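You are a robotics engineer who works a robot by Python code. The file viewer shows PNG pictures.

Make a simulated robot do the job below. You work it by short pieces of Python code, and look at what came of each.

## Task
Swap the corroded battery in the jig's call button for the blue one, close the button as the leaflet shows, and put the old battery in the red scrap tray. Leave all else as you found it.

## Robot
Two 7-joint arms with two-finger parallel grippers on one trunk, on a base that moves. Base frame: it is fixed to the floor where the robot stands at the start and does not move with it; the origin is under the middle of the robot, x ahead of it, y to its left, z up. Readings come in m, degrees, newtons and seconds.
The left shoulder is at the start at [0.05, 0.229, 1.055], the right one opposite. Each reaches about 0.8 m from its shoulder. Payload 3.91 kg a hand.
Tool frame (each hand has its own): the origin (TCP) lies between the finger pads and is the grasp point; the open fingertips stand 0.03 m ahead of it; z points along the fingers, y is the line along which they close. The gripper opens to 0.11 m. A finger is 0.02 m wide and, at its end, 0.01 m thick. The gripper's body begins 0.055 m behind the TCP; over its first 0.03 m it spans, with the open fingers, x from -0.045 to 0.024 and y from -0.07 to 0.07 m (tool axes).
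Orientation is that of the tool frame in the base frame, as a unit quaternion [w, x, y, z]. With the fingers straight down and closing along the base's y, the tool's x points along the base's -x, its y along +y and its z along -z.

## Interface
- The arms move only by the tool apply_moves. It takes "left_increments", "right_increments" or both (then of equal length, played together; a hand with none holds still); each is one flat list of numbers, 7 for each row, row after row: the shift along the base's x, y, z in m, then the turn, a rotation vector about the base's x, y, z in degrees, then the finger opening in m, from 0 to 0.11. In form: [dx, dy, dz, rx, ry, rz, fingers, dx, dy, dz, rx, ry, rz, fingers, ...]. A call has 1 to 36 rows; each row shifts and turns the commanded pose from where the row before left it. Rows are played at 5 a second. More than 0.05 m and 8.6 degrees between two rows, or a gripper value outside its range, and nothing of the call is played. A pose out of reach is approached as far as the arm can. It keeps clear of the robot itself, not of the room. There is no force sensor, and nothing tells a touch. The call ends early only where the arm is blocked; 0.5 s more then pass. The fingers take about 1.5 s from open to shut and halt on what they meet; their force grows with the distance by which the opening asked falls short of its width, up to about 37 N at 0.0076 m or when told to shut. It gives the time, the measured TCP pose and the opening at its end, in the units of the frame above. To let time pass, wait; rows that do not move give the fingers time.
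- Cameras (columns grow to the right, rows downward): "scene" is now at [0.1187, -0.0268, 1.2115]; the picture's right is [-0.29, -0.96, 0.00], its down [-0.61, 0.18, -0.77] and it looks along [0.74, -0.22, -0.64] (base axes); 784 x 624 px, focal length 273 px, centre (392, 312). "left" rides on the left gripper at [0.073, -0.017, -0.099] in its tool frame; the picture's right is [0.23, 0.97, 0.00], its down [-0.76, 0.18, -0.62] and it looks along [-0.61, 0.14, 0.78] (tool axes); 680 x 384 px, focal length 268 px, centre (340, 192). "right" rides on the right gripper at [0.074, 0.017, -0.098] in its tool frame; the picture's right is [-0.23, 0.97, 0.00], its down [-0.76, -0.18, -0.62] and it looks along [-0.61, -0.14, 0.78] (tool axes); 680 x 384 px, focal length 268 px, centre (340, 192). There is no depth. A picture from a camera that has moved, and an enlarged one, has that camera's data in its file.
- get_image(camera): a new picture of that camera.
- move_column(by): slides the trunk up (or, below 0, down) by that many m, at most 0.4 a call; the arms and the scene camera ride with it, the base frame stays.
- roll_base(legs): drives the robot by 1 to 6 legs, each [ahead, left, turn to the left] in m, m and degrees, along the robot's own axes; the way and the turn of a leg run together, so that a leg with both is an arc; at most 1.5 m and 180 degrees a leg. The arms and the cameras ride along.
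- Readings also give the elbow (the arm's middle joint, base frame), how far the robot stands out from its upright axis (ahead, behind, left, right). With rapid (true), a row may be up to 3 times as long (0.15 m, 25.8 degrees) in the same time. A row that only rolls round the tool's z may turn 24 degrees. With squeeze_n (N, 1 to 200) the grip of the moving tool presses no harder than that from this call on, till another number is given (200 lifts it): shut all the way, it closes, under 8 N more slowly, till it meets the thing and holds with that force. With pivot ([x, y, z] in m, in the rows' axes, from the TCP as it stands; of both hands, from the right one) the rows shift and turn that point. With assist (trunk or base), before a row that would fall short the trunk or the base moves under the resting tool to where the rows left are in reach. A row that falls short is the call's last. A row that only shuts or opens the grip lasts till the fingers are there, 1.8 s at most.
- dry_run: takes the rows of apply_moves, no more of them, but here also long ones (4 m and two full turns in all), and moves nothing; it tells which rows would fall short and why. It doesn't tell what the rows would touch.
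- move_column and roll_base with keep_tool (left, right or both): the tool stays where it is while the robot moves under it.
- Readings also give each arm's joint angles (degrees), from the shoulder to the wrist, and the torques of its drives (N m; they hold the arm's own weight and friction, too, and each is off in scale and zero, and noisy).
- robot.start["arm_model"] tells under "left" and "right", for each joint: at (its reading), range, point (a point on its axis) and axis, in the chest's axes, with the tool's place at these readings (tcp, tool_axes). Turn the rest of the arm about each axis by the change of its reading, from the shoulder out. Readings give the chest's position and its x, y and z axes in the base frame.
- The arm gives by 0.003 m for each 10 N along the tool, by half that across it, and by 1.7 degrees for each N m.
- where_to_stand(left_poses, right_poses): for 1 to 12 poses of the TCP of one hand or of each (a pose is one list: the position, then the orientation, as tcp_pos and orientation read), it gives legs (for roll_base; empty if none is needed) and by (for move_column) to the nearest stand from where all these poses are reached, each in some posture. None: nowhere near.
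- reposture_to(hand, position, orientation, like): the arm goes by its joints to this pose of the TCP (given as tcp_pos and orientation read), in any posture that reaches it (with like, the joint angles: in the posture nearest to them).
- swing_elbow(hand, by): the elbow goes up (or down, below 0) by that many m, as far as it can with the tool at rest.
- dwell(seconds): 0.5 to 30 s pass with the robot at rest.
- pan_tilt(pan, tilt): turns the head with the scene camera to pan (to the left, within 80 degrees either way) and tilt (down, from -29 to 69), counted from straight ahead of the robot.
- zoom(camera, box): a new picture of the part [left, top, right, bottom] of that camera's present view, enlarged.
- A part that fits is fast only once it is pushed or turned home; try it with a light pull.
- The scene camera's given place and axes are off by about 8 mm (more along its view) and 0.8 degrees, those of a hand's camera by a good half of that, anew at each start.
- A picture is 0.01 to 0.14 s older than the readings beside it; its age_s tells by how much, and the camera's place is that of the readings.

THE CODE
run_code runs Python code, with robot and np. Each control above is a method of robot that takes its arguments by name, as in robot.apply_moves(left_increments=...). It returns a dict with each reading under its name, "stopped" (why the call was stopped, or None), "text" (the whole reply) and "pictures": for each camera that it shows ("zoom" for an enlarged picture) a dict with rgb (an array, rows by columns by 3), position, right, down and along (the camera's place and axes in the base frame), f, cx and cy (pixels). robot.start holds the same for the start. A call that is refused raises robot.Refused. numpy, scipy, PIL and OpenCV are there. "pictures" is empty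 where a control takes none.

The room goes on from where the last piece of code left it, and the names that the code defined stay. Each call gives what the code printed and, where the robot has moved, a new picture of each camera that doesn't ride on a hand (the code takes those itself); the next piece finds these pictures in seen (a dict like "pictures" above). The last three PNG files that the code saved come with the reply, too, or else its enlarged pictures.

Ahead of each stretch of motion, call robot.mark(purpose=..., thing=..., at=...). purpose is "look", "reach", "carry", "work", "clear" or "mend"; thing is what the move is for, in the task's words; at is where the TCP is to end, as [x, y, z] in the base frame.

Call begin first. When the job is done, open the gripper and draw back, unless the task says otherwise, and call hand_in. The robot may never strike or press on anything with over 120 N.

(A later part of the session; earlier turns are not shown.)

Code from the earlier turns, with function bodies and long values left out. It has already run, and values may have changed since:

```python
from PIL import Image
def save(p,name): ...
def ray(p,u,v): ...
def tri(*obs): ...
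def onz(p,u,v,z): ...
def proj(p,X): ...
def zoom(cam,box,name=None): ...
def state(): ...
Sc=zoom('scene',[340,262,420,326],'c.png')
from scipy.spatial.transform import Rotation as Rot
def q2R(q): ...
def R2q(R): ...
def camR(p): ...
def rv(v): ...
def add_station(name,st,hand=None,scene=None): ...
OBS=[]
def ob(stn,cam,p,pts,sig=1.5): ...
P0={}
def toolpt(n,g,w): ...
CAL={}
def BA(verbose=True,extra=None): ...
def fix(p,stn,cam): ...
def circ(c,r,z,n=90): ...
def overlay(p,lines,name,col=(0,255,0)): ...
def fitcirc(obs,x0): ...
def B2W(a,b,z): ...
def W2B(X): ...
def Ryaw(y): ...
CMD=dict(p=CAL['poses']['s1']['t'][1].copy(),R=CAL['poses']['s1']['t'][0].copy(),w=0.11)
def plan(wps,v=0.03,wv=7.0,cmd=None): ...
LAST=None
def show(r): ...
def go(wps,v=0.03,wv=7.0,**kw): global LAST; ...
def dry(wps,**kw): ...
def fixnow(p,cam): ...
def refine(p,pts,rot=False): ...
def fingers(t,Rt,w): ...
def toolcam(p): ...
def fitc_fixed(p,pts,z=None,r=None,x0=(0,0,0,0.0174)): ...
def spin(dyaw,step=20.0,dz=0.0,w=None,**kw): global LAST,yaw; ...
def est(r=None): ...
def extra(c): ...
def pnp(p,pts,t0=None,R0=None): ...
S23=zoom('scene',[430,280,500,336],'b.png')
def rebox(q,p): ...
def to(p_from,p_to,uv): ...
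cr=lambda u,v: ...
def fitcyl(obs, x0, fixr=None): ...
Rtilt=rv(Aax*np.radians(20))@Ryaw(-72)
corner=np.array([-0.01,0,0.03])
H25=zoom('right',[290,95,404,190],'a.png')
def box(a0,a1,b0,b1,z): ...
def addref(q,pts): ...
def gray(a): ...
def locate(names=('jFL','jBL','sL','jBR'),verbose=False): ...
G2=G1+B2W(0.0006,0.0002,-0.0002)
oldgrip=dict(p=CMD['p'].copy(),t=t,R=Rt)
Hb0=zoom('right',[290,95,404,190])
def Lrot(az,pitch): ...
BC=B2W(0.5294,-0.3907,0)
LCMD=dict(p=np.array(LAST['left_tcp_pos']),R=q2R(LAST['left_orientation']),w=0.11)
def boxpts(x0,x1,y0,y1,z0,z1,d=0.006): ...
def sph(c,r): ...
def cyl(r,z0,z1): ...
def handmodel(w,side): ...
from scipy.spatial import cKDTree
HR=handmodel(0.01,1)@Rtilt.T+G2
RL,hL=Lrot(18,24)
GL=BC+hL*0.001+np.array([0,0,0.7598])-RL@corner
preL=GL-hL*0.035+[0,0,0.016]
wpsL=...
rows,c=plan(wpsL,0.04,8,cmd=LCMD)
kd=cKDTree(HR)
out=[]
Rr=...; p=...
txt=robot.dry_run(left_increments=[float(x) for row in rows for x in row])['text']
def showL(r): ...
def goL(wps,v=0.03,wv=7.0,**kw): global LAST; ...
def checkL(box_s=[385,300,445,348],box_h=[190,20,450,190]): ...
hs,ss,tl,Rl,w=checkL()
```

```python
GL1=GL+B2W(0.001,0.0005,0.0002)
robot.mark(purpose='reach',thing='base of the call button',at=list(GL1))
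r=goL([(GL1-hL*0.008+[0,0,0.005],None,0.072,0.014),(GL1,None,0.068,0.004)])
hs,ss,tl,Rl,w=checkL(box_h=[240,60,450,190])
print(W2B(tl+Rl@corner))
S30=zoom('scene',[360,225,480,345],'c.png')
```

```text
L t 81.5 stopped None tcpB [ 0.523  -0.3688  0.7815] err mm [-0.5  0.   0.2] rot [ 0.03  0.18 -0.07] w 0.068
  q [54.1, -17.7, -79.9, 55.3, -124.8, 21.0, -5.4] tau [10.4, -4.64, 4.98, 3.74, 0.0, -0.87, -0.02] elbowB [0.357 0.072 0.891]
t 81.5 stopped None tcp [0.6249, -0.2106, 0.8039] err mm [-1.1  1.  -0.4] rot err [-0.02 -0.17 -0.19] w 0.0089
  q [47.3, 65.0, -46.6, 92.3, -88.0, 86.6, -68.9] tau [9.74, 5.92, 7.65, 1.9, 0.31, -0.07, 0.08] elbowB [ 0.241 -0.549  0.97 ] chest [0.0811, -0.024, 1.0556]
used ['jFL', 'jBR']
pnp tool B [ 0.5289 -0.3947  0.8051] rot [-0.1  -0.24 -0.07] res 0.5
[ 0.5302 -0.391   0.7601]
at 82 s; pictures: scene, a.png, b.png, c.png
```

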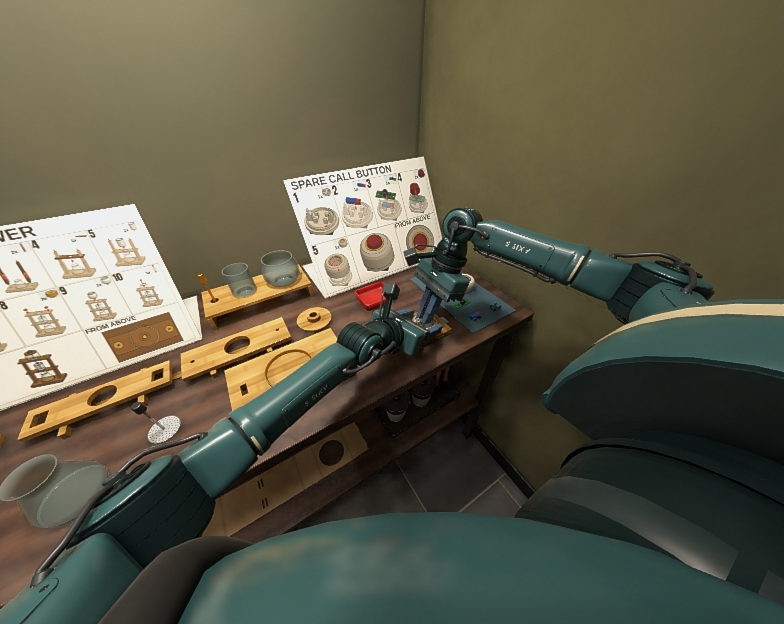

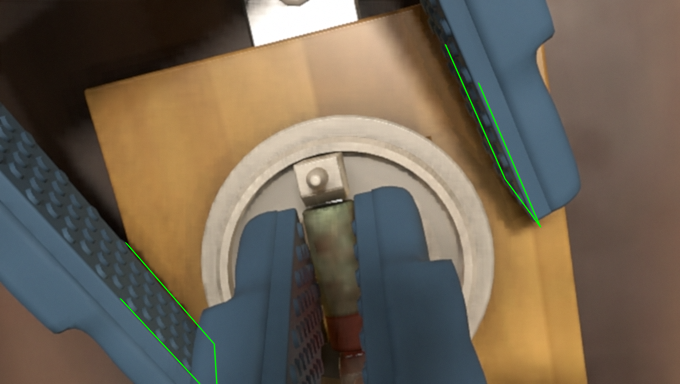

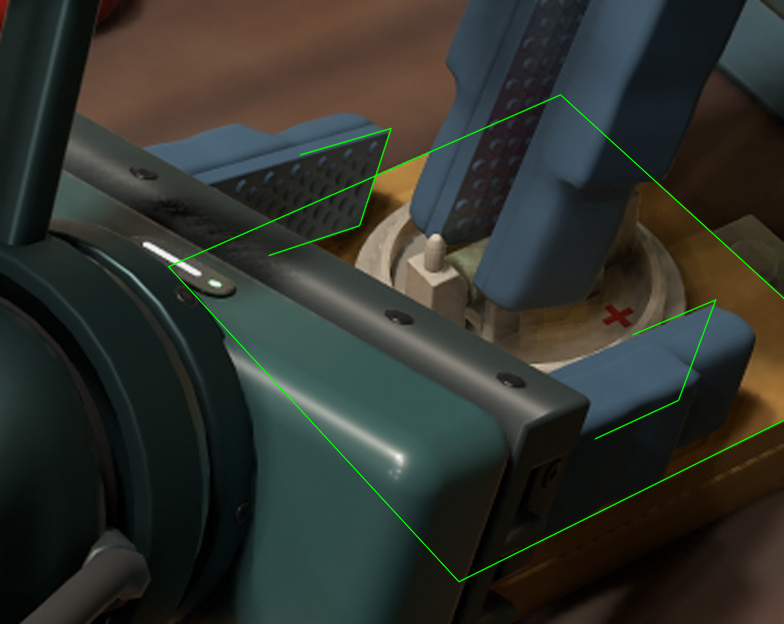

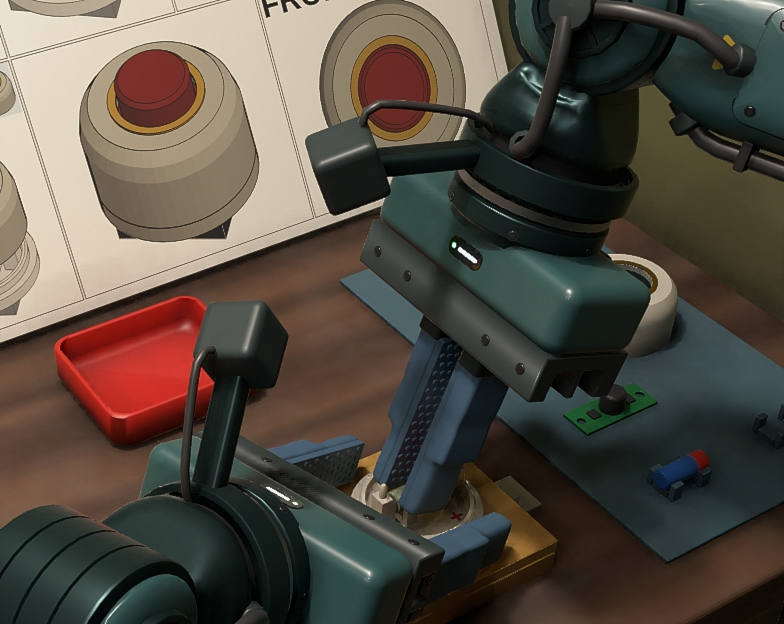

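```python
GL2=GL1+hL*0.001+B2W(-0.0003,0,-0.0002)
robot.mark(purpose='work',thing='base of the call button',at=list(GL2))
r=goL([(GL2,None,0.064),(None,None,0.0),(GL2+[0,0,-0.0006],None,None)],squeeze_n=25)
Lh=zoom('left',[250,70,430,200],'c.png')
robot.mark(purpose='work',thing='corroded battery',at=list(G2+[0,0,0.007]))
r=go([(None,None,0.0),(G2+[0,0,0.007],None,None,0.001)],squeeze_n=18)
showL(r)
q,t,Rt=locate(('jFL','jBR','sL'))
H31=zoom('right',[290,95,404,190]);save(H31,'a.png')
S31=zoom('scene',[404,306,446,340],'b.png')
```

```text
L t 82.7 stopped None tcpB [ 0.5219 -0.369   0.7813] err mm [-1.8  0.3  0.8] rot [ 0.03  0.18 -0.07] w 0.0574
  q [54.1, -17.9, -79.9, 55.2, -124.9, 21.0, -5.3] tau [10.4, -4.13, 4.99, 3.46, 0.07, -0.94, 0.02] elbowB [0.353 0.07  0.889]
t 82.7 stopped None tcp [0.6249, -0.2106, 0.8039] err mm [-1.1  1.  -0.4] rot err [-0.02 -0.17 -0.19] w 0.0089
  q [47.3, 65.0, -46.6, 92.3, -88.0, 86.6, -68.9] tau [9.86, 5.85, 7.75, 1.92, 0.36, -0.05, 0.07] elbowB [ 0.241 -0.549  0.97 ] chest [0.0811, -0.024, 1.0556]
t 84.6 stopped None tcp [0.6251, -0.2121, 0.8091] err mm [-0.9 -0.5 -2. ] rot err [-0.24 -0.32 -0.03] w 0.0086
  q [47.9, 65.0, -46.5, 92.5, -88.1, 87.3, -68.5] tau [12.22, 4.64, 9.66, 2.96, 0.95, -0.24, 0.1] elbowB [ 0.244 -0.549  0.971] chest [0.0811, -0.024, 1.0556]
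L t 84.6 stopped None tcpB [ 0.5229 -0.3701  0.7829] err mm [-0.5 -0.4  2.4] rot [-0.29 -0.02 -0.21] w 0.0574
  q [54.1, -17.7, -79.7, 55.5, -125.1, 20.8, -5.2] tau [8.56, -2.85, 3.13, 2.38, 0.08, -0.05, 0.04] elbowB [0.355 0.073 0.887]
used ['jFL', 'jBR']
pnp tool B [ 0.5294 -0.3946  0.8097] rot [-0.38 -0.25 -0.12] res 0.7
at 85 s; pictures: scene, c.png, a.png, b.png
```

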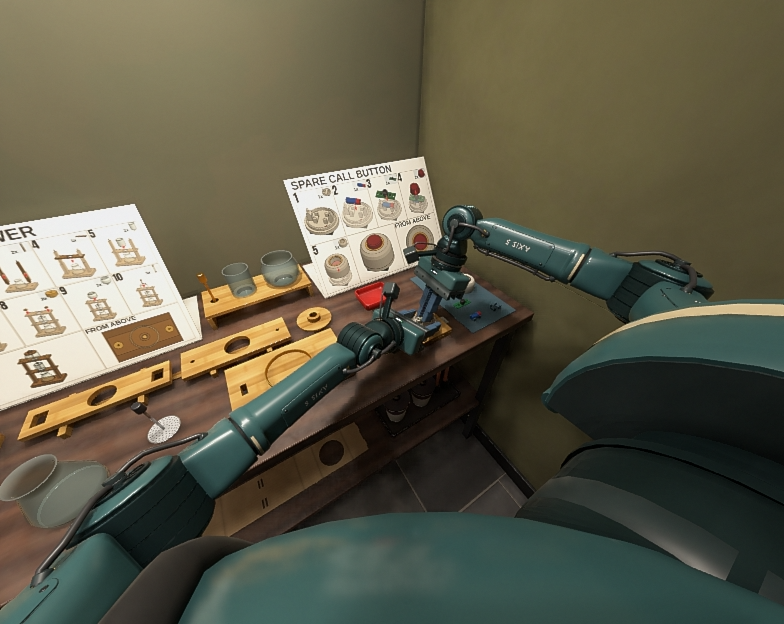

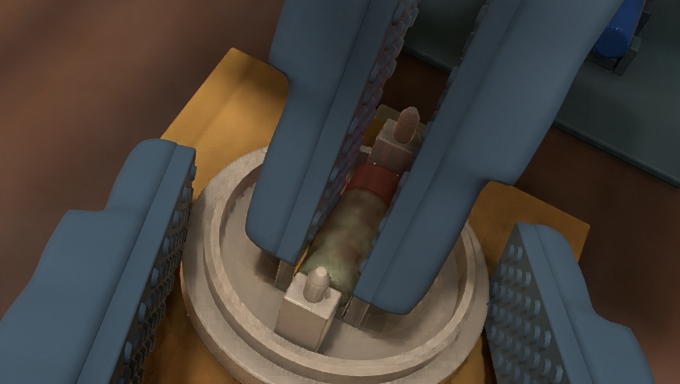

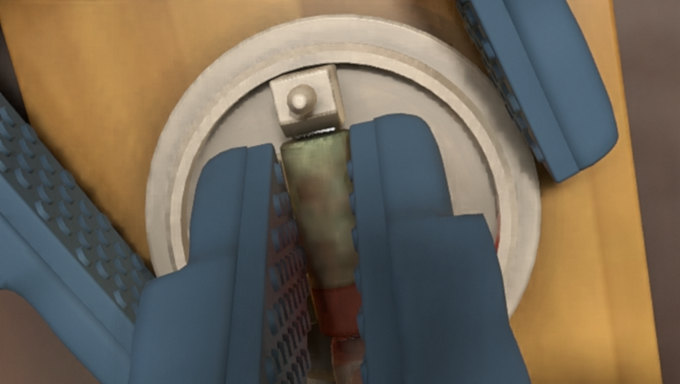

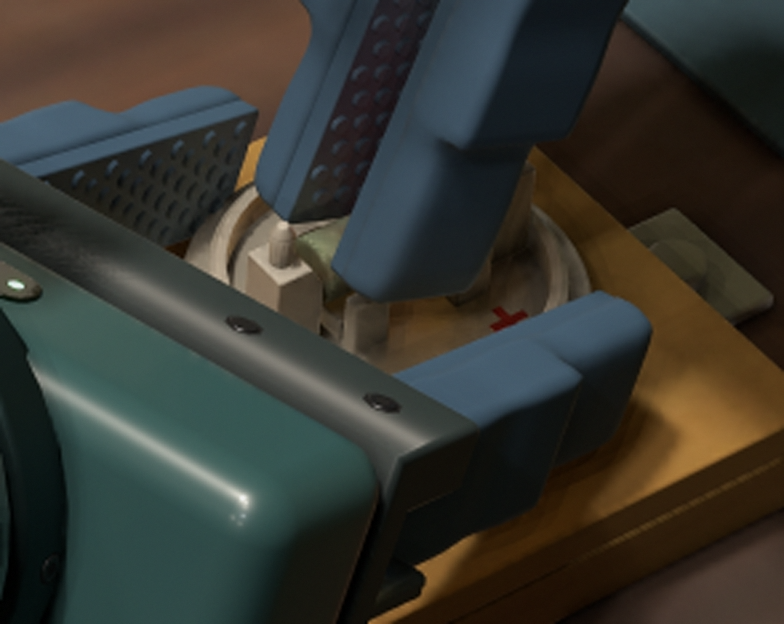

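```python
Lh2=zoom('left',[250,70,430,200],'a.png')
save(zoom('left',[305,105,385,185]),'b.png')
```

```text
at 85 s; pictures: a.png, b.png
```

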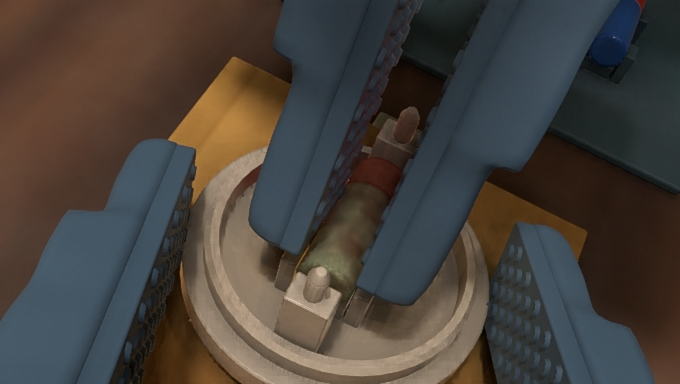

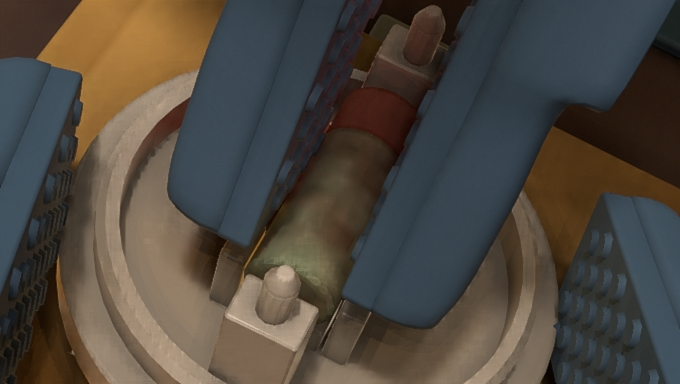

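```python
r=go([(G2+[0,0,0.015],None,None,0.001)],squeeze_n=22)
showL(r)
Lh3=zoom('left',[250,70,430,200],'c.png')
H32=zoom('right',[290,95,404,190]);save(H32,'a.png')
S32=zoom('scene',[404,306,446,340],'b.png')
```

```text
t 86.4 stopped None tcp [0.6252, -0.2114, 0.8195] err mm [-0.8  0.2  0.4] rot err [-0.07  0.14 -0.13] w 0.0086
  q [48.8, 65.1, -46.0, 92.7, -87.2, 88.7, -68.0] tau [9.92, 6.03, 7.76, 1.82, 0.33, 0.0, 0.12] elbowB [ 0.247 -0.55   0.971] chest [0.0809, -0.0239, 1.0556]
L t 86.4 stopped None tcpB [ 0.5235 -0.3702  0.7822] err mm [ 0.1 -0.3  1.7] rot [ 0.03  0.18 -0.07] w 0.0574
  q [54.0, -17.8, -79.9, 55.2, -125.0, 20.9, -5.3] tau [10.05, -4.77, 4.47, 3.1, 0.15, -0.65, 0.05] elbowB [0.355 0.073 0.887]
at 86 s; pictures: scene, c.png, a.png, b.png
```

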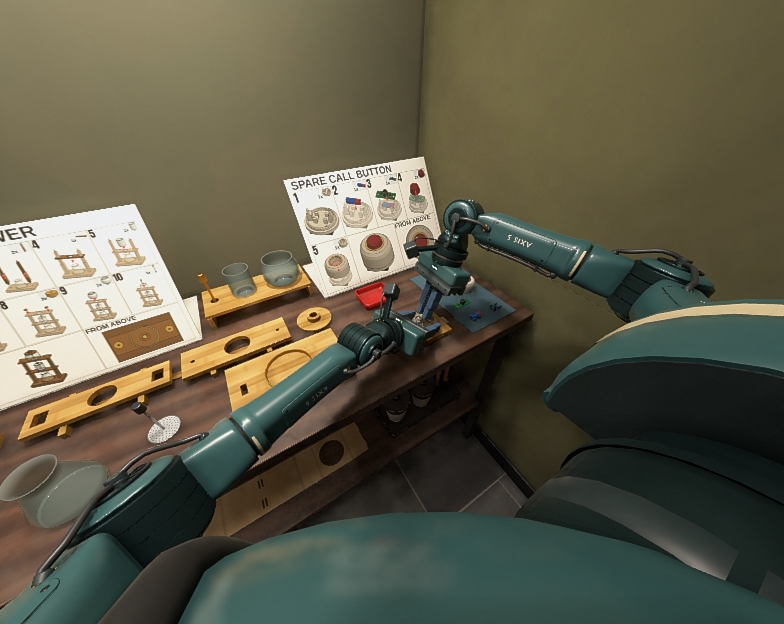

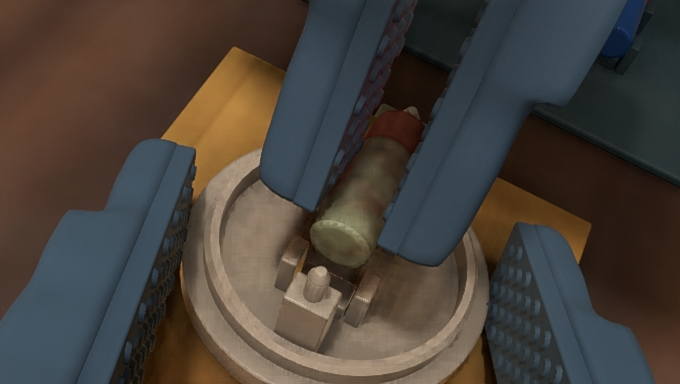

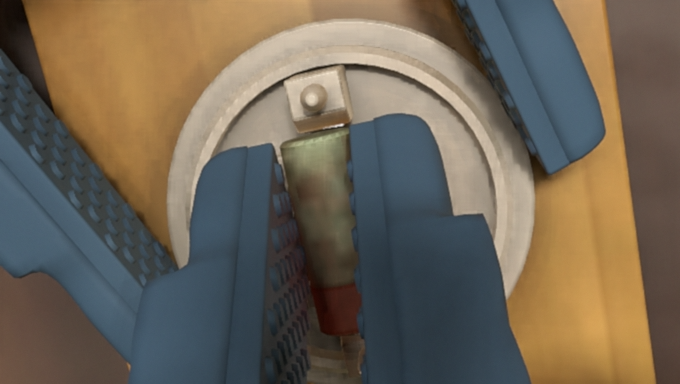

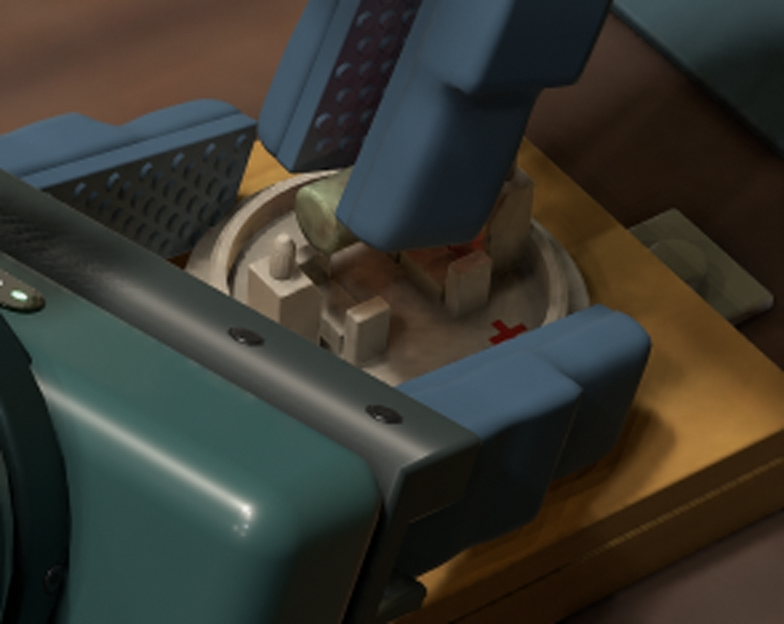

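```python
fSc=fix(Sc,'s1','s')
tc=[W2B(onz(fSc,u,v,0.758)) for u,v in[(150,288),(400,192),(532,313),(268,422)]];print(np.round(tc,3),np.mean(tc,0))
print(W2B(onz(fSc,272,474,0.740)))
ta,tb,_=np.mean(tc,0)
TR=B2W(ta-0.004,tb-0.004,0.7795)
HLnow=handmodel(0.058,-1)@LCMD['R'].T+LCMD['p'];kdL=cKDTree(HLnow)
def clearR(wps,v=0.03):
    rows,c=plan(wps,v);p,Rr=CMD['p'].copy(),CMD['R'].copy();out=[]
    for row in rows:
        p=p+row[:3];Rr=rv(np.radians(row[3:6]))@Rr;out.append(float(kdL.query(handmodel(max(row[6],0.01),1)@Rr.T+p)[0].min().round(3)))
    print(out);return min(out)
wps=[(B2W(0.530,-0.396,0.838),None,None,0.01),(B2W(0.57,-0.402,0.848),None,None),(B2W(0.64,-0.385,0.838),None,None),(TR+B2W(-0.005,-0.002,0.032),None,None),(TR+[0,0,0.008],None,None,0.013),(TR,None,None,0.004)]
m=clearR(wps);dry(wps)
if m>0.007:
    robot.mark(purpose='carry',thing='corroded battery',at=list(TR))
    r=go(wps)
    save(zoom('scene',[345,255,415,315]),'a.png');save(robot.get_image(camera='right')['pictures']['right'],'b.png');save(robot.get_image(camera='left')['pictures']['left'],'c.png')
```

```text
[[ 0.729 -0.309  0.758]
 [ 0.732 -0.389  0.758]
 [ 0.664 -0.392  0.758]
 [ 0.661 -0.31   0.758]] [ 0.6965 -0.3498  0.758 ]
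[ 0.6616 -0.3097  0.74  ]
[0.017, 0.023, 0.029, 0.035, 0.033, 0.04, 0.057, 0.067, 0.078, 0.075, 0.069, 0.064, 0.063, 0.062]
every row is in reach
t 89.5 stopped None tcp [0.7672, -0.1233, 0.7795] err mm [-0.7 -0.8  0. ] rot err [ 0.02  0.08 -0.15] w 0.0086
  q [70.3, 28.7, -54.5, 33.8, -100.6, 89.1, -89.4] tau [15.22, 1.16, 3.89, 3.15, 0.32, -0.02, 0.09] elbowB [ 0.392 -0.407  0.975] chest [0.081, -0.0239, 1.0556]
at 90 s; pictures: scene, a.png, b.png, c.png
```

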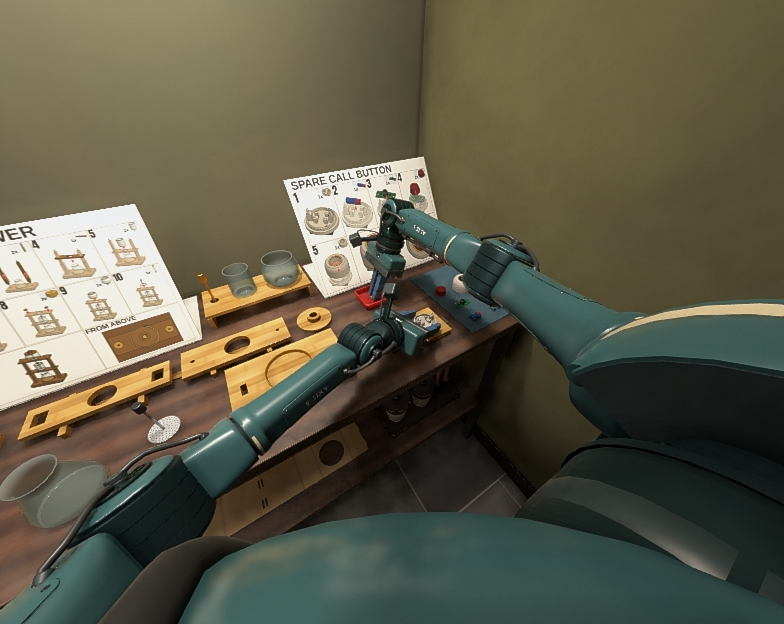

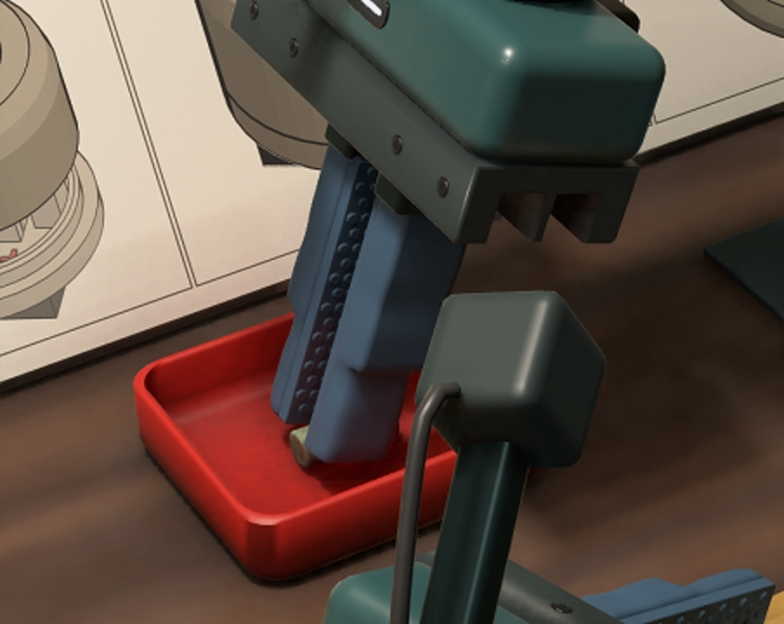

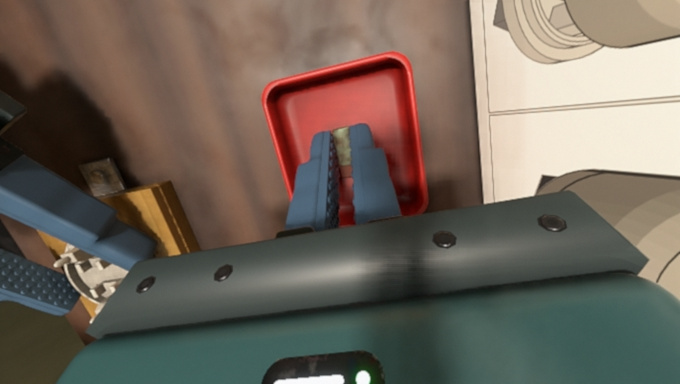

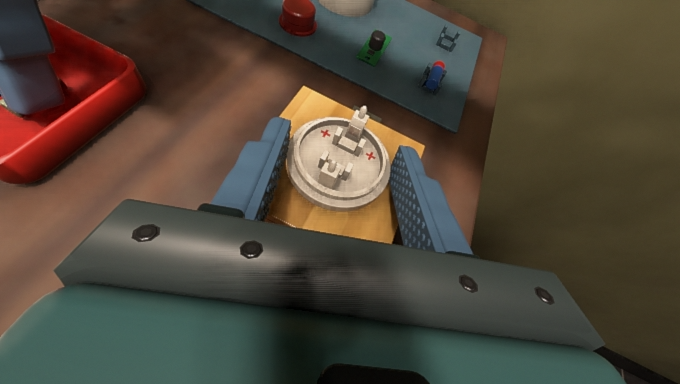

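```python
fS23=refine(fixnow(S23,'s'),dict(jFR=(245,545),mFL=(481,587),tRf=(211,467),tRb=(142,405)))
pts=dict(FLol=(497,434),FLor=(517,423),FRol=(558,404),FRor=(577,394))
for n,uv in pts.items(): print(n,W2B(onz(fS23,*uv,0.7513)).round(4))
print('feet',W2B(onz(fS23,493,459,0.7418)).round(4),W2B(onz(fS23,554,429,0.7418)).round(4))
cb=(W2B(onz(fS23,493,459,0.7418))+W2B(onz(fS23,554,429,0.7418)))/2+[0.0084,-0.003,0]
print(cb)
GB=B2W(cb[0],cb[1]-0.003,0.749)-Rtilt@corner
robot.mark(purpose='clear',thing='corroded battery',at=list(TR+[0,0,0.035]))
r=go([(TR+[0,0,-0.0008],None,None),(None,None,0.022)])
save(zoom('right',[260,50,440,210]),'c.png')
wps=[(TR+[0,0,0.035],None,None,0.018),(B2W(0.65,-0.41,0.838),None,None),(B2W(0.55,-0.49,0.835),None,None),(GB+B2W(0.006,0.003,0.03),None,None),(GB+[0,0,0.012],None,0.021,0.01)]
m=clearR(wps,0.035);dry(wps)
if m>0.007:
    robot.mark(purpose='reach',thing='blue battery',at=list(GB))
    r=go(wps,v=0.035);st33=LAST;est()
    H33=zoom('right',[290,95,404,190],'a.png');S33=zoom('scene',[455,295,505,335],'b.png')
```

```text
refine mm [0.05 0.02 0.03] [ 0.01  0.01 -0.02] res px 1.0499999999999998
FLol [ 0.4865 -0.5088  0.7513]
FLor [ 0.4867 -0.515   0.7513]
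FRol [ 0.4864 -0.5269  0.7513]
FRor [ 0.4866 -0.5327  0.7513]
feet [ 0.4875 -0.5112  0.7418] [ 0.4874 -0.5293  0.7418]
[ 0.4958 -0.5232  0.7418]
t 90.2 stopped None tcp [0.7677, -0.1229, 0.7791] err mm [-0.2 -0.4  0.4] rot err [ 0.03  0.06 -0.05] w 0.0218
  q [70.3, 28.7, -54.5, 33.9, -100.6, 89.0, -89.4] tau [15.37, 1.38, 4.08, 3.08, 0.31, 0.05, 0.06] elbowB [ 0.389 -0.405  0.971] chest [0.0809, -0.0239, 1.0556]
[0.068, 0.078, 0.08, 0.072, 0.065, 0.054, 0.055, 0.068, 0.074, 0.079, 0.093, 0.094, 0.097]
every row is in reach
t 93.3 stopped None tcp [0.6338, -0.3486, 0.7925] err mm [-0.7 -0.5 -0.1] rot err [ 0.1   0.16 -0.04] w 0.0218
  q [42.6, 76.3, -46.7, 79.0, -79.1, 85.4, -91.8] tau [8.31, 8.99, 7.51, 1.46, 0.32, 0.07, 0.14] elbowB [ 0.198 -0.573  1.002] chest [0.0809, -0.024, 1.0556]
est [ 0.6336 -0.3488  0.7931] B [ 0.4948 -0.5275  0.7931] rot [-0.12  0.13  0.01]
at 93 s; pictures: scene, c.png, a.png, b.png
```

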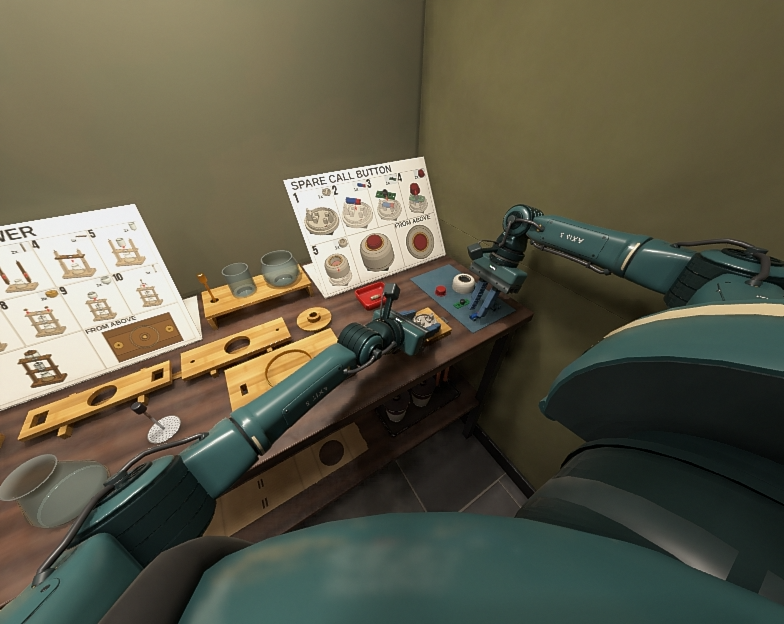

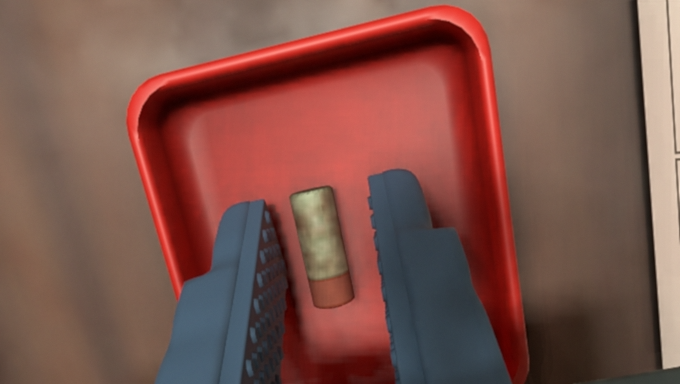

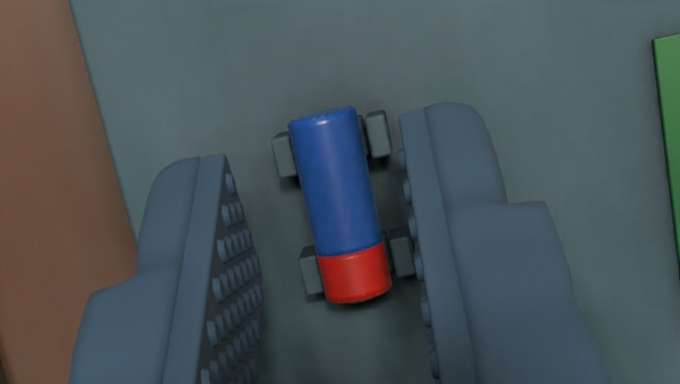

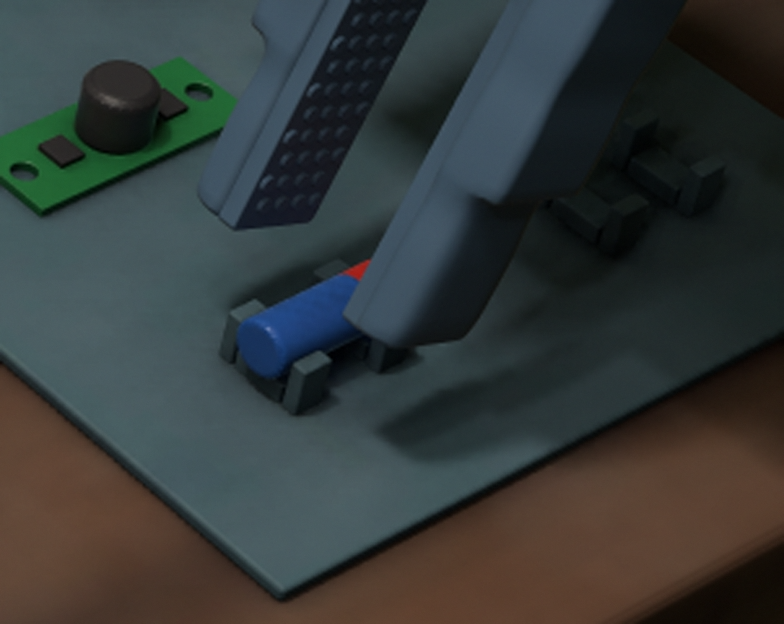

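```python
H33a=zoom('right',[310,100,380,180],'a.png')
add_station('s33',st33,H33a,S33)
ob('s33','s',S33,dict(mFL=(284,594)),2)
ob('s33','s',S33,{'T_Ln':(234,231),'T_Lf':(314,222),'T_Rn':(342,317)},3)
ob('s33','h',H33,{'T_Rn':(225,153),'T_Ln':(399,115)},3)
ob('s33','h',H33,dict(cFLol=(272,139),cFLor=(279,178),cBLol=(385,114),cBLil=(367,117),pcbFL=(652,39)),2)
ob('s33','s',S33,dict(cFLol=(305,374),cFLor=(332,360),cBLol=(228,313),pcbFL=(44,209)),2)
OBS[:]=[o for o in OBS if o[2]!='cBLil']
for n in ('cFLol','cFLor','cBLol','pcbFL'): P0[n]=B2W(0.49,-0.51,0.75)
BA(verbose=False,extra=extra);P=CAL['P']
Rt,t=CAL['poses']['s33']['t'];print('tool',W2B(t).round(4),'corner',W2B(t+Rt@corner).round(4),'cmd corner',W2B(CMD['p']+CMD['R']@corner).round(4))
for n in ('cFLol','cFLor','cBLol','pcbFL','mFL','pinL'): print(n,W2B(P[n]).round(4))
fh=fix(H33,'s33','h');fs=fix(S33,'s33','s')
cy=fitcyl([(fh,[(290,135),(322,280),(358,120),(390,275)]),(fs,[(270,309),(330,279),(355,266),(335,350)])],[0.4955,0.751,0,0,0.005,-0.523]);print(cy)
za=cy[0][1]
print('ends',W2B(onz(fh,322,114,za+0.005)),W2B(onz(fh,359,302,za+0.005)))
print('clips',[W2B(onz(fh,u,v,P['cFLol'][2])).round(4) for u,v in[(301,256),(307,295),(409,236),(415,275),(391,154)]])
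q27=fix(H25,'s25','h');print('old ends',W2B(onz(q27,320,144,0.7802)),W2B(onz(q27,358,333,0.7802)))
```

```text
tool [ 0.4945 -0.5274  0.7928] corner [ 0.4944 -0.5265  0.7612] cmd corner [ 0.4958 -0.5262  0.761 ]
cFLol [ 0.4872 -0.5087  0.7523]
cFLor [ 0.487  -0.5142  0.7526]
cBLol [ 0.5039 -0.5086  0.7521]
pcbFL [ 0.5431 -0.5068  0.7457]
mFL [ 0.4602 -0.4807  0.7426]
pinL [ 0.5293 -0.3711  0.7893]
(array([ 0.495 ,  0.7522, -0.0066, -0.0025,  0.0051]), np.float64(0.1))
ends [ 0.4955 -0.5064  0.7572] [ 0.4951 -0.5337  0.7572]
clips [array([ 0.4876, -0.5262,  0.7523]), array([ 0.4872, -0.5323,  0.7523]), array([ 0.504 , -0.5265,  0.7523]), array([ 0.5038, -0.5325,  0.7523]), array([ 0.5036, -0.5143,  0.7523])]
old ends [ 0.5299 -0.3766  0.7802] [ 0.5295 -0.4039  0.7802]
at 93 s; pictures: a.png
```

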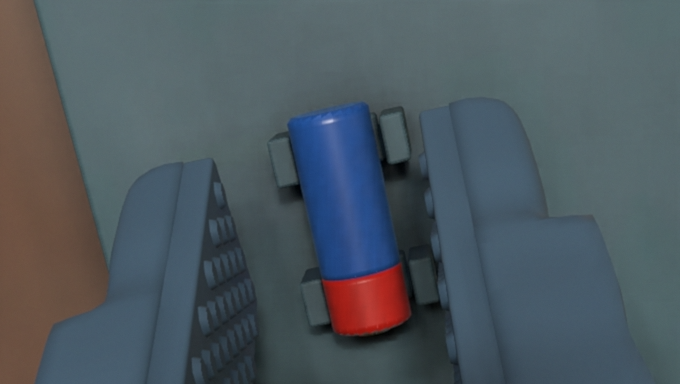

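```python
addref(fh,['cFLol','cBLol','pcbFL'])
GB=B2W(0.4960,-0.5230,0.7497)-Rtilt@corner
robot.mark(purpose='reach',thing='blue battery',at=list(GB))
r=go([(GB+[0,0,0.005],None,0.019,0.004),(GB,None,0.018,0.0025)])
t_e,R_e=est()
H34=zoom('right',[290,95,404,190],'a.png');S34=zoom('scene',[455,295,505,335],'b.png')
```

```text
t 94.8 stopped None tcp [0.6339, -0.3449, 0.7828] err mm [0.3 0.1 1.5] rot err [ 0.03  0.06 -0.05] w 0.0184
  q [41.7, 75.7, -47.1, 79.0, -79.5, 83.9, -91.6] tau [8.22, 8.7, 7.49, 1.19, 0.31, 0.06, 0.06] elbowB [ 0.198 -0.573  0.996] chest [0.0809, -0.0239, 1.0556]
est [ 0.6331 -0.3453  0.7828] B [ 0.4955 -0.524   0.7828] rot [-0.12  0.1  -0.1 ]
at 95 s; pictures: scene, a.png, b.png
```

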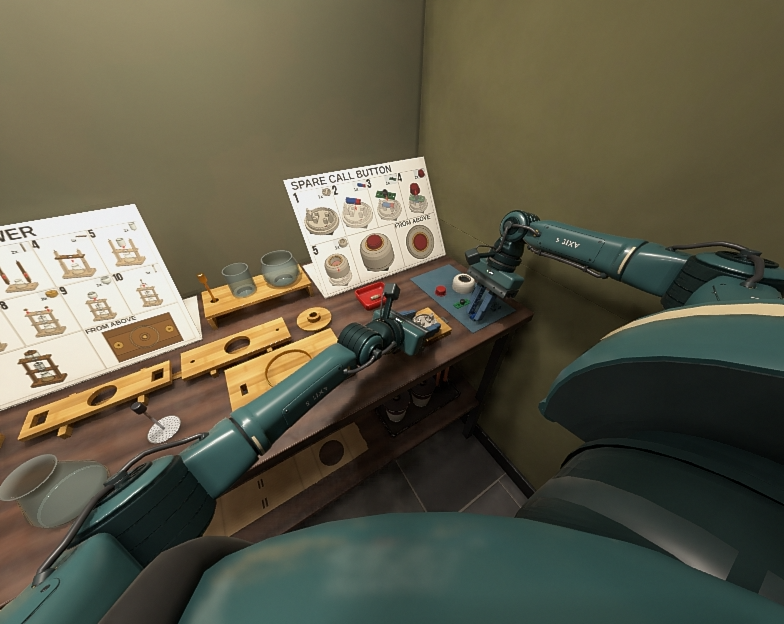

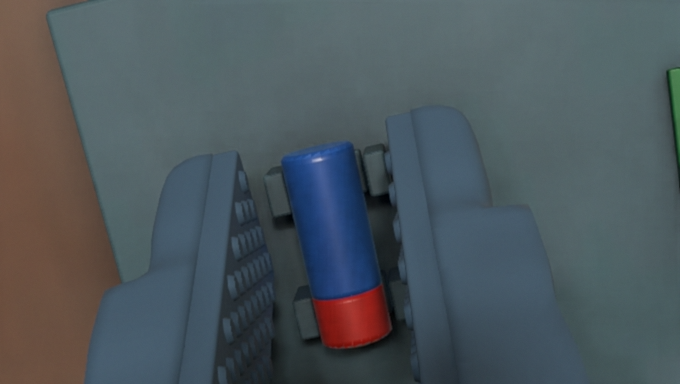

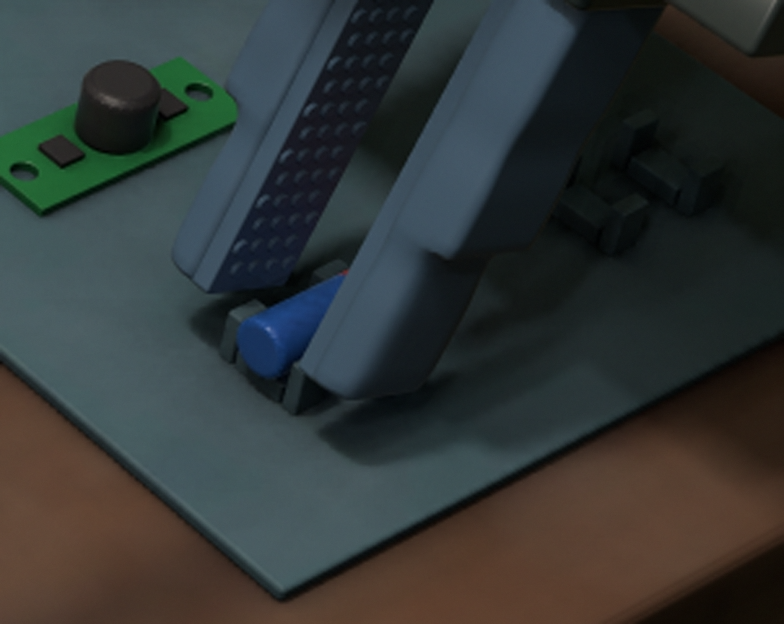

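```python
q,t,Rt=pnp(H34,[('cFLol',(265,176)),('cFLor',(273,218)),('cBLol',(383,151)),('pcbFL',(668,70)),('mFL',(49,17))])
print('corner',W2B(t+Rt@corner).round(4))
fs=refine(fixnow(S34,'s'),dict(mFL=(284,594),pcbFL=(44,209),cBLol=(228,313)))
overlay(fs,fingers(t,Rt,0.0184+0.0016),'b.png')
for n,uv,tp in(('Ln',(207,294),(0.01,0.01,0.03)),('Rn',(302,366),(0.01,-0.01,0.03))):
    X=t+Rt@np.array(tp);print(n,proj(fs,X),uv)
```

```text
pnp tool B [ 0.4951 -0.5231  0.7833] rot [-0.1   0.15 -0.17] res 3.0
corner [ 0.495  -0.5223  0.7517]
refine mm [-0.01  0.06  0.07] [ 0.   -0.02  0.01] res px 0.30000000000000004
Ln [205.7417 289.4897] (207, 294)
Rn [297.3819 363.842 ] (302, 366)
at 95 s; pictures: b.png
```

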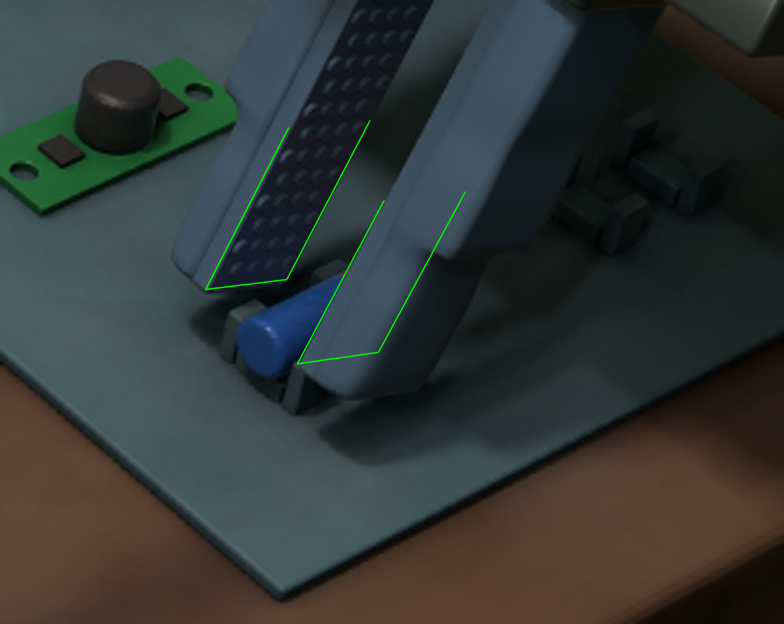

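```python
GB1=GB+B2W(0,-0.0006,-0.0012)
r=go([(GB1,None,0.0145),(None,None,0.0)],squeeze_n=20)
est()
H35=zoom('right',[290,95,404,190],'c.png');S35=zoom('scene',[455,295,505,335])
robot.mark(purpose='carry',thing='blue battery',at=list(G2))
r=go([(GB1+[0,0,0.012],None,None,0.003)])
H36=zoom('right',[290,95,404,190],'a.png');S36=zoom('scene',[455,295,505,335],'b.png')
```

```text
t 95.7 stopped None tcp [0.6327, -0.3457, 0.781] err mm [-1.1 -0.2  0.9] rot err [-0.03 -0.05  0.09] w 0.009
  q [41.5, 75.7, -47.1, 79.0, -79.4, 83.7, -91.9] tau [7.21, 8.41, 6.58, 1.05, 0.19, 0.14, 0.1] elbowB [ 0.197 -0.571  0.996] chest [0.0808, -0.0239, 1.0556]
est [ 0.632  -0.3456  0.7814] B [ 0.4943 -0.524   0.7814] rot [-0.03 -0.07 -0.05]
t 97.0 stopped None tcp [0.6333, -0.3468, 0.7929] err mm [-0.5 -1.3  0.8] rot err [0.02 0.05 0.01] w 0.009
  q [42.5, 76.3, -46.6, 79.6, -79.3, 85.2, -91.2] tau [8.51, 8.11, 7.58, 0.97, 0.25, 0.12, 0.02] elbowB [ 0.199 -0.575  1.001] chest [0.0809, -0.0239, 1.0556]
at 97 s; pictures: scene, c.png, a.png, b.png
```

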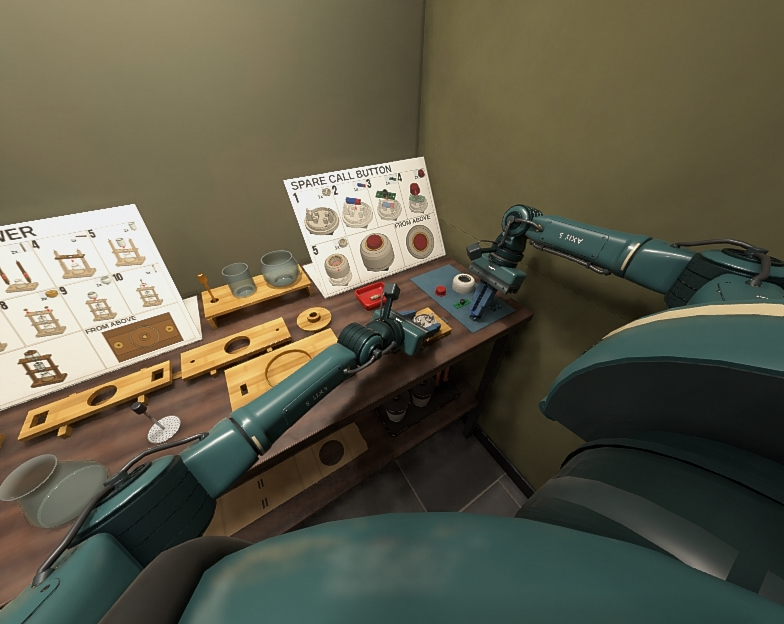

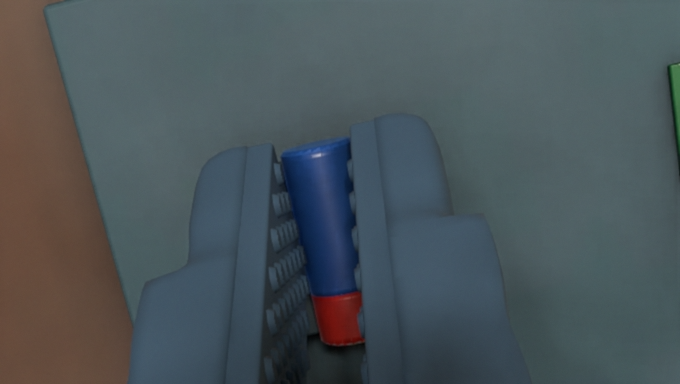

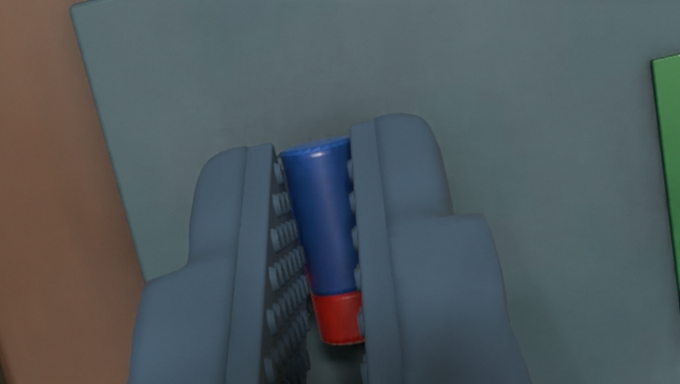

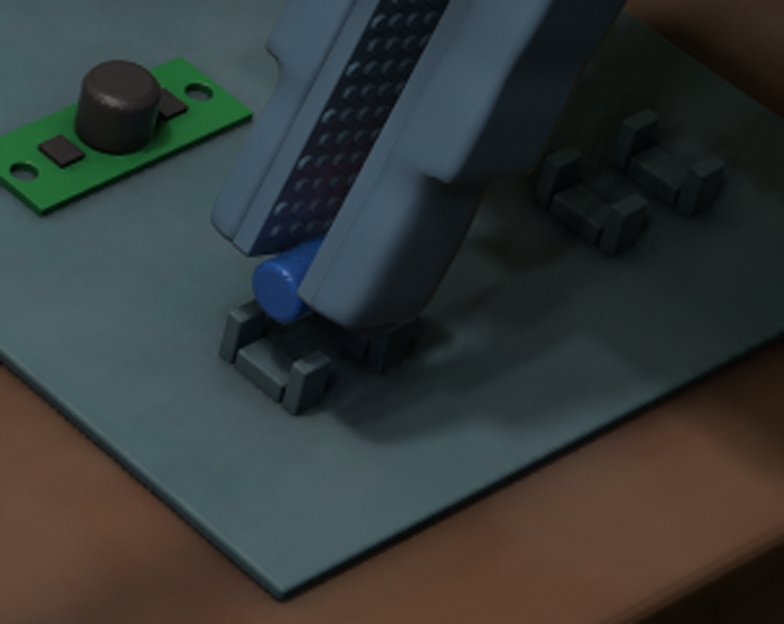

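```python
pre=B2W(0.5296,-0.3938,0.819)
wps=[(B2W(0.50,-0.515,0.825),None,None),(B2W(0.516,-0.455,0.842),None,None),(B2W(0.528,-0.40,0.838),None,None),(pre+[0,0,0.006],None,None,0.012),(pre,None,None,0.003)]
m=clearR(wps,0.03)
robot.mark(purpose='carry',thing='blue battery',at=list(G2))
r=go(wps)
q,t,Rt=locate(('jFL','jBR'))
H37=zoom('right',[290,95,404,190],'a.png');S37=zoom('scene',[404,306,446,340],'b.png');L37=zoom('left',[285,85,395,195],'c.png')
```

```text
[0.088, 0.087, 0.07, 0.055, 0.046, 0.032, 0.023, 0.018, 0.014, 0.012, 0.011]
t 99.5 stopped None tcp [0.6244, -0.2125, 0.8199] err mm [-1.  -1.6  0.9] rot err [0.02 0.05 0.01] w 0.009
  q [49.3, 65.4, -46.8, 92.9, -86.9, 88.2, -67.9] tau [9.26, 5.32, 7.4, 1.74, 0.26, -0.1, 0.04] elbowB [ 0.244 -0.551  0.976] chest [0.0809, -0.024, 1.0556]
used ['jFL', 'jBR']
pnp tool B [ 0.5284 -0.3936  0.8198] rot [ 0.02 -0.06 -0.13] res 0.4
at 99 s; pictures: scene, a.png, b.png, c.png
```

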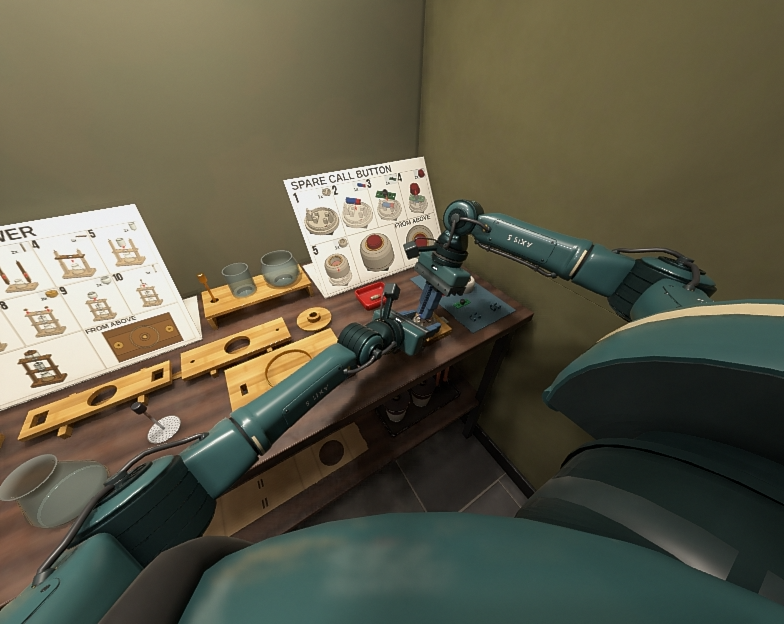

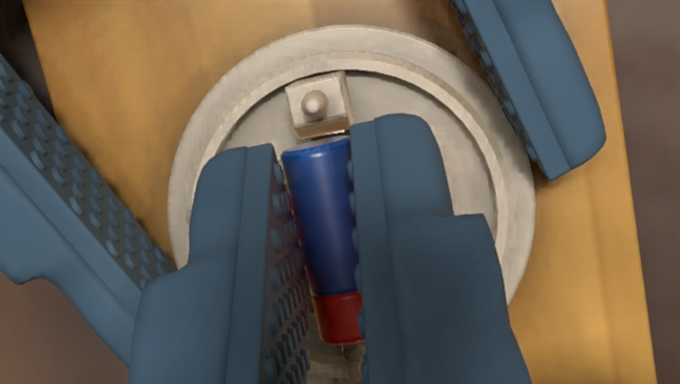

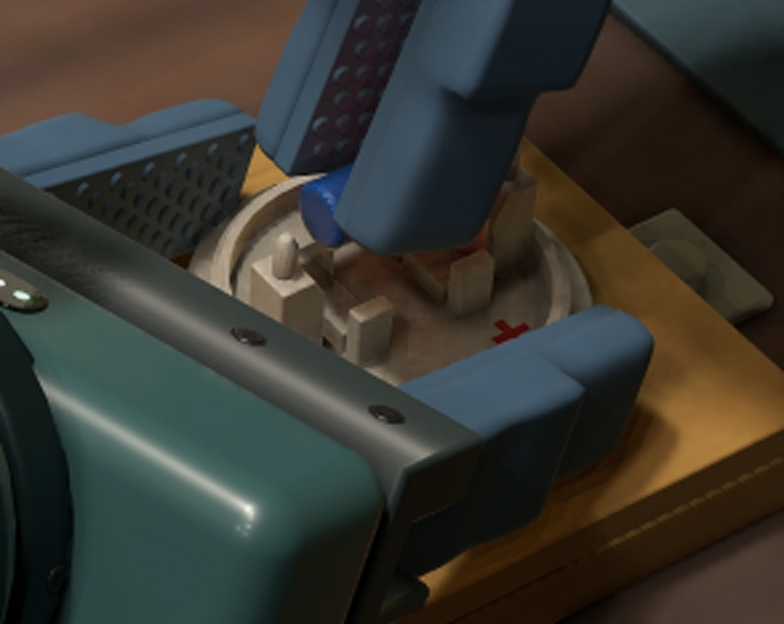

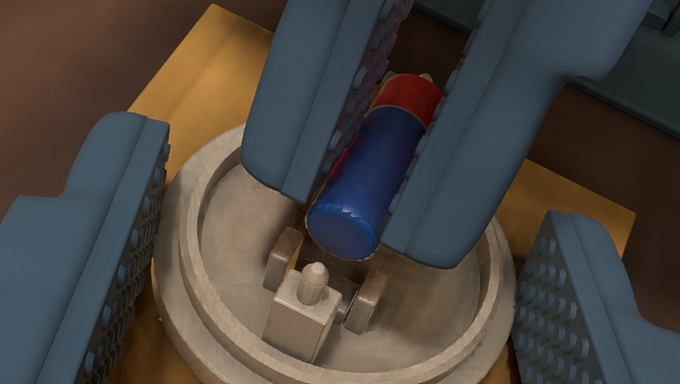

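```python
def pin_rel(H,uv,t,Rt,zpin=0.7892):
    T=toolcam(H);o,d=ray(T,*uv);o=Rt@o;d=Rt@d;X=o+d*((zpin-t[2])-o[2])/d[2];return W2B(X)
r0=pin_rel(Hb0,(299,109),oldgrip['t'],oldgrip['R']);r1=pin_rel(H37,(313,105),t,Rt)
print(r0,r1,(r1-r0)*1e3)
print('pin now',W2B(t)+r1)
def crop2(ps,box,name,s=3):
    ims=[Image.fromarray(p['rgb'][box[1]:box[3],box[0]:box[2]]).resize(((box[2]-box[0])*s,(box[3]-box[1])*s),Image.BICUBIC) for p in ps]
    Image.fromarray(np.hstack([np.asarray(i) for i in ims])).save(name)
crop2([Hb0,H37],(255,55,385,195),'a.png',4)
crop2([Hb0,H37],(285,260,385,384),'b.png',4)
```

```text
[ 0.0001  0.0233 -0.0158] [ 0.0006  0.0226 -0.0306] [  0.5338  -0.6353 -14.8149]
pin now [ 0.529  -0.371   0.7892]
at 99 s; pictures: a.png, b.png
```

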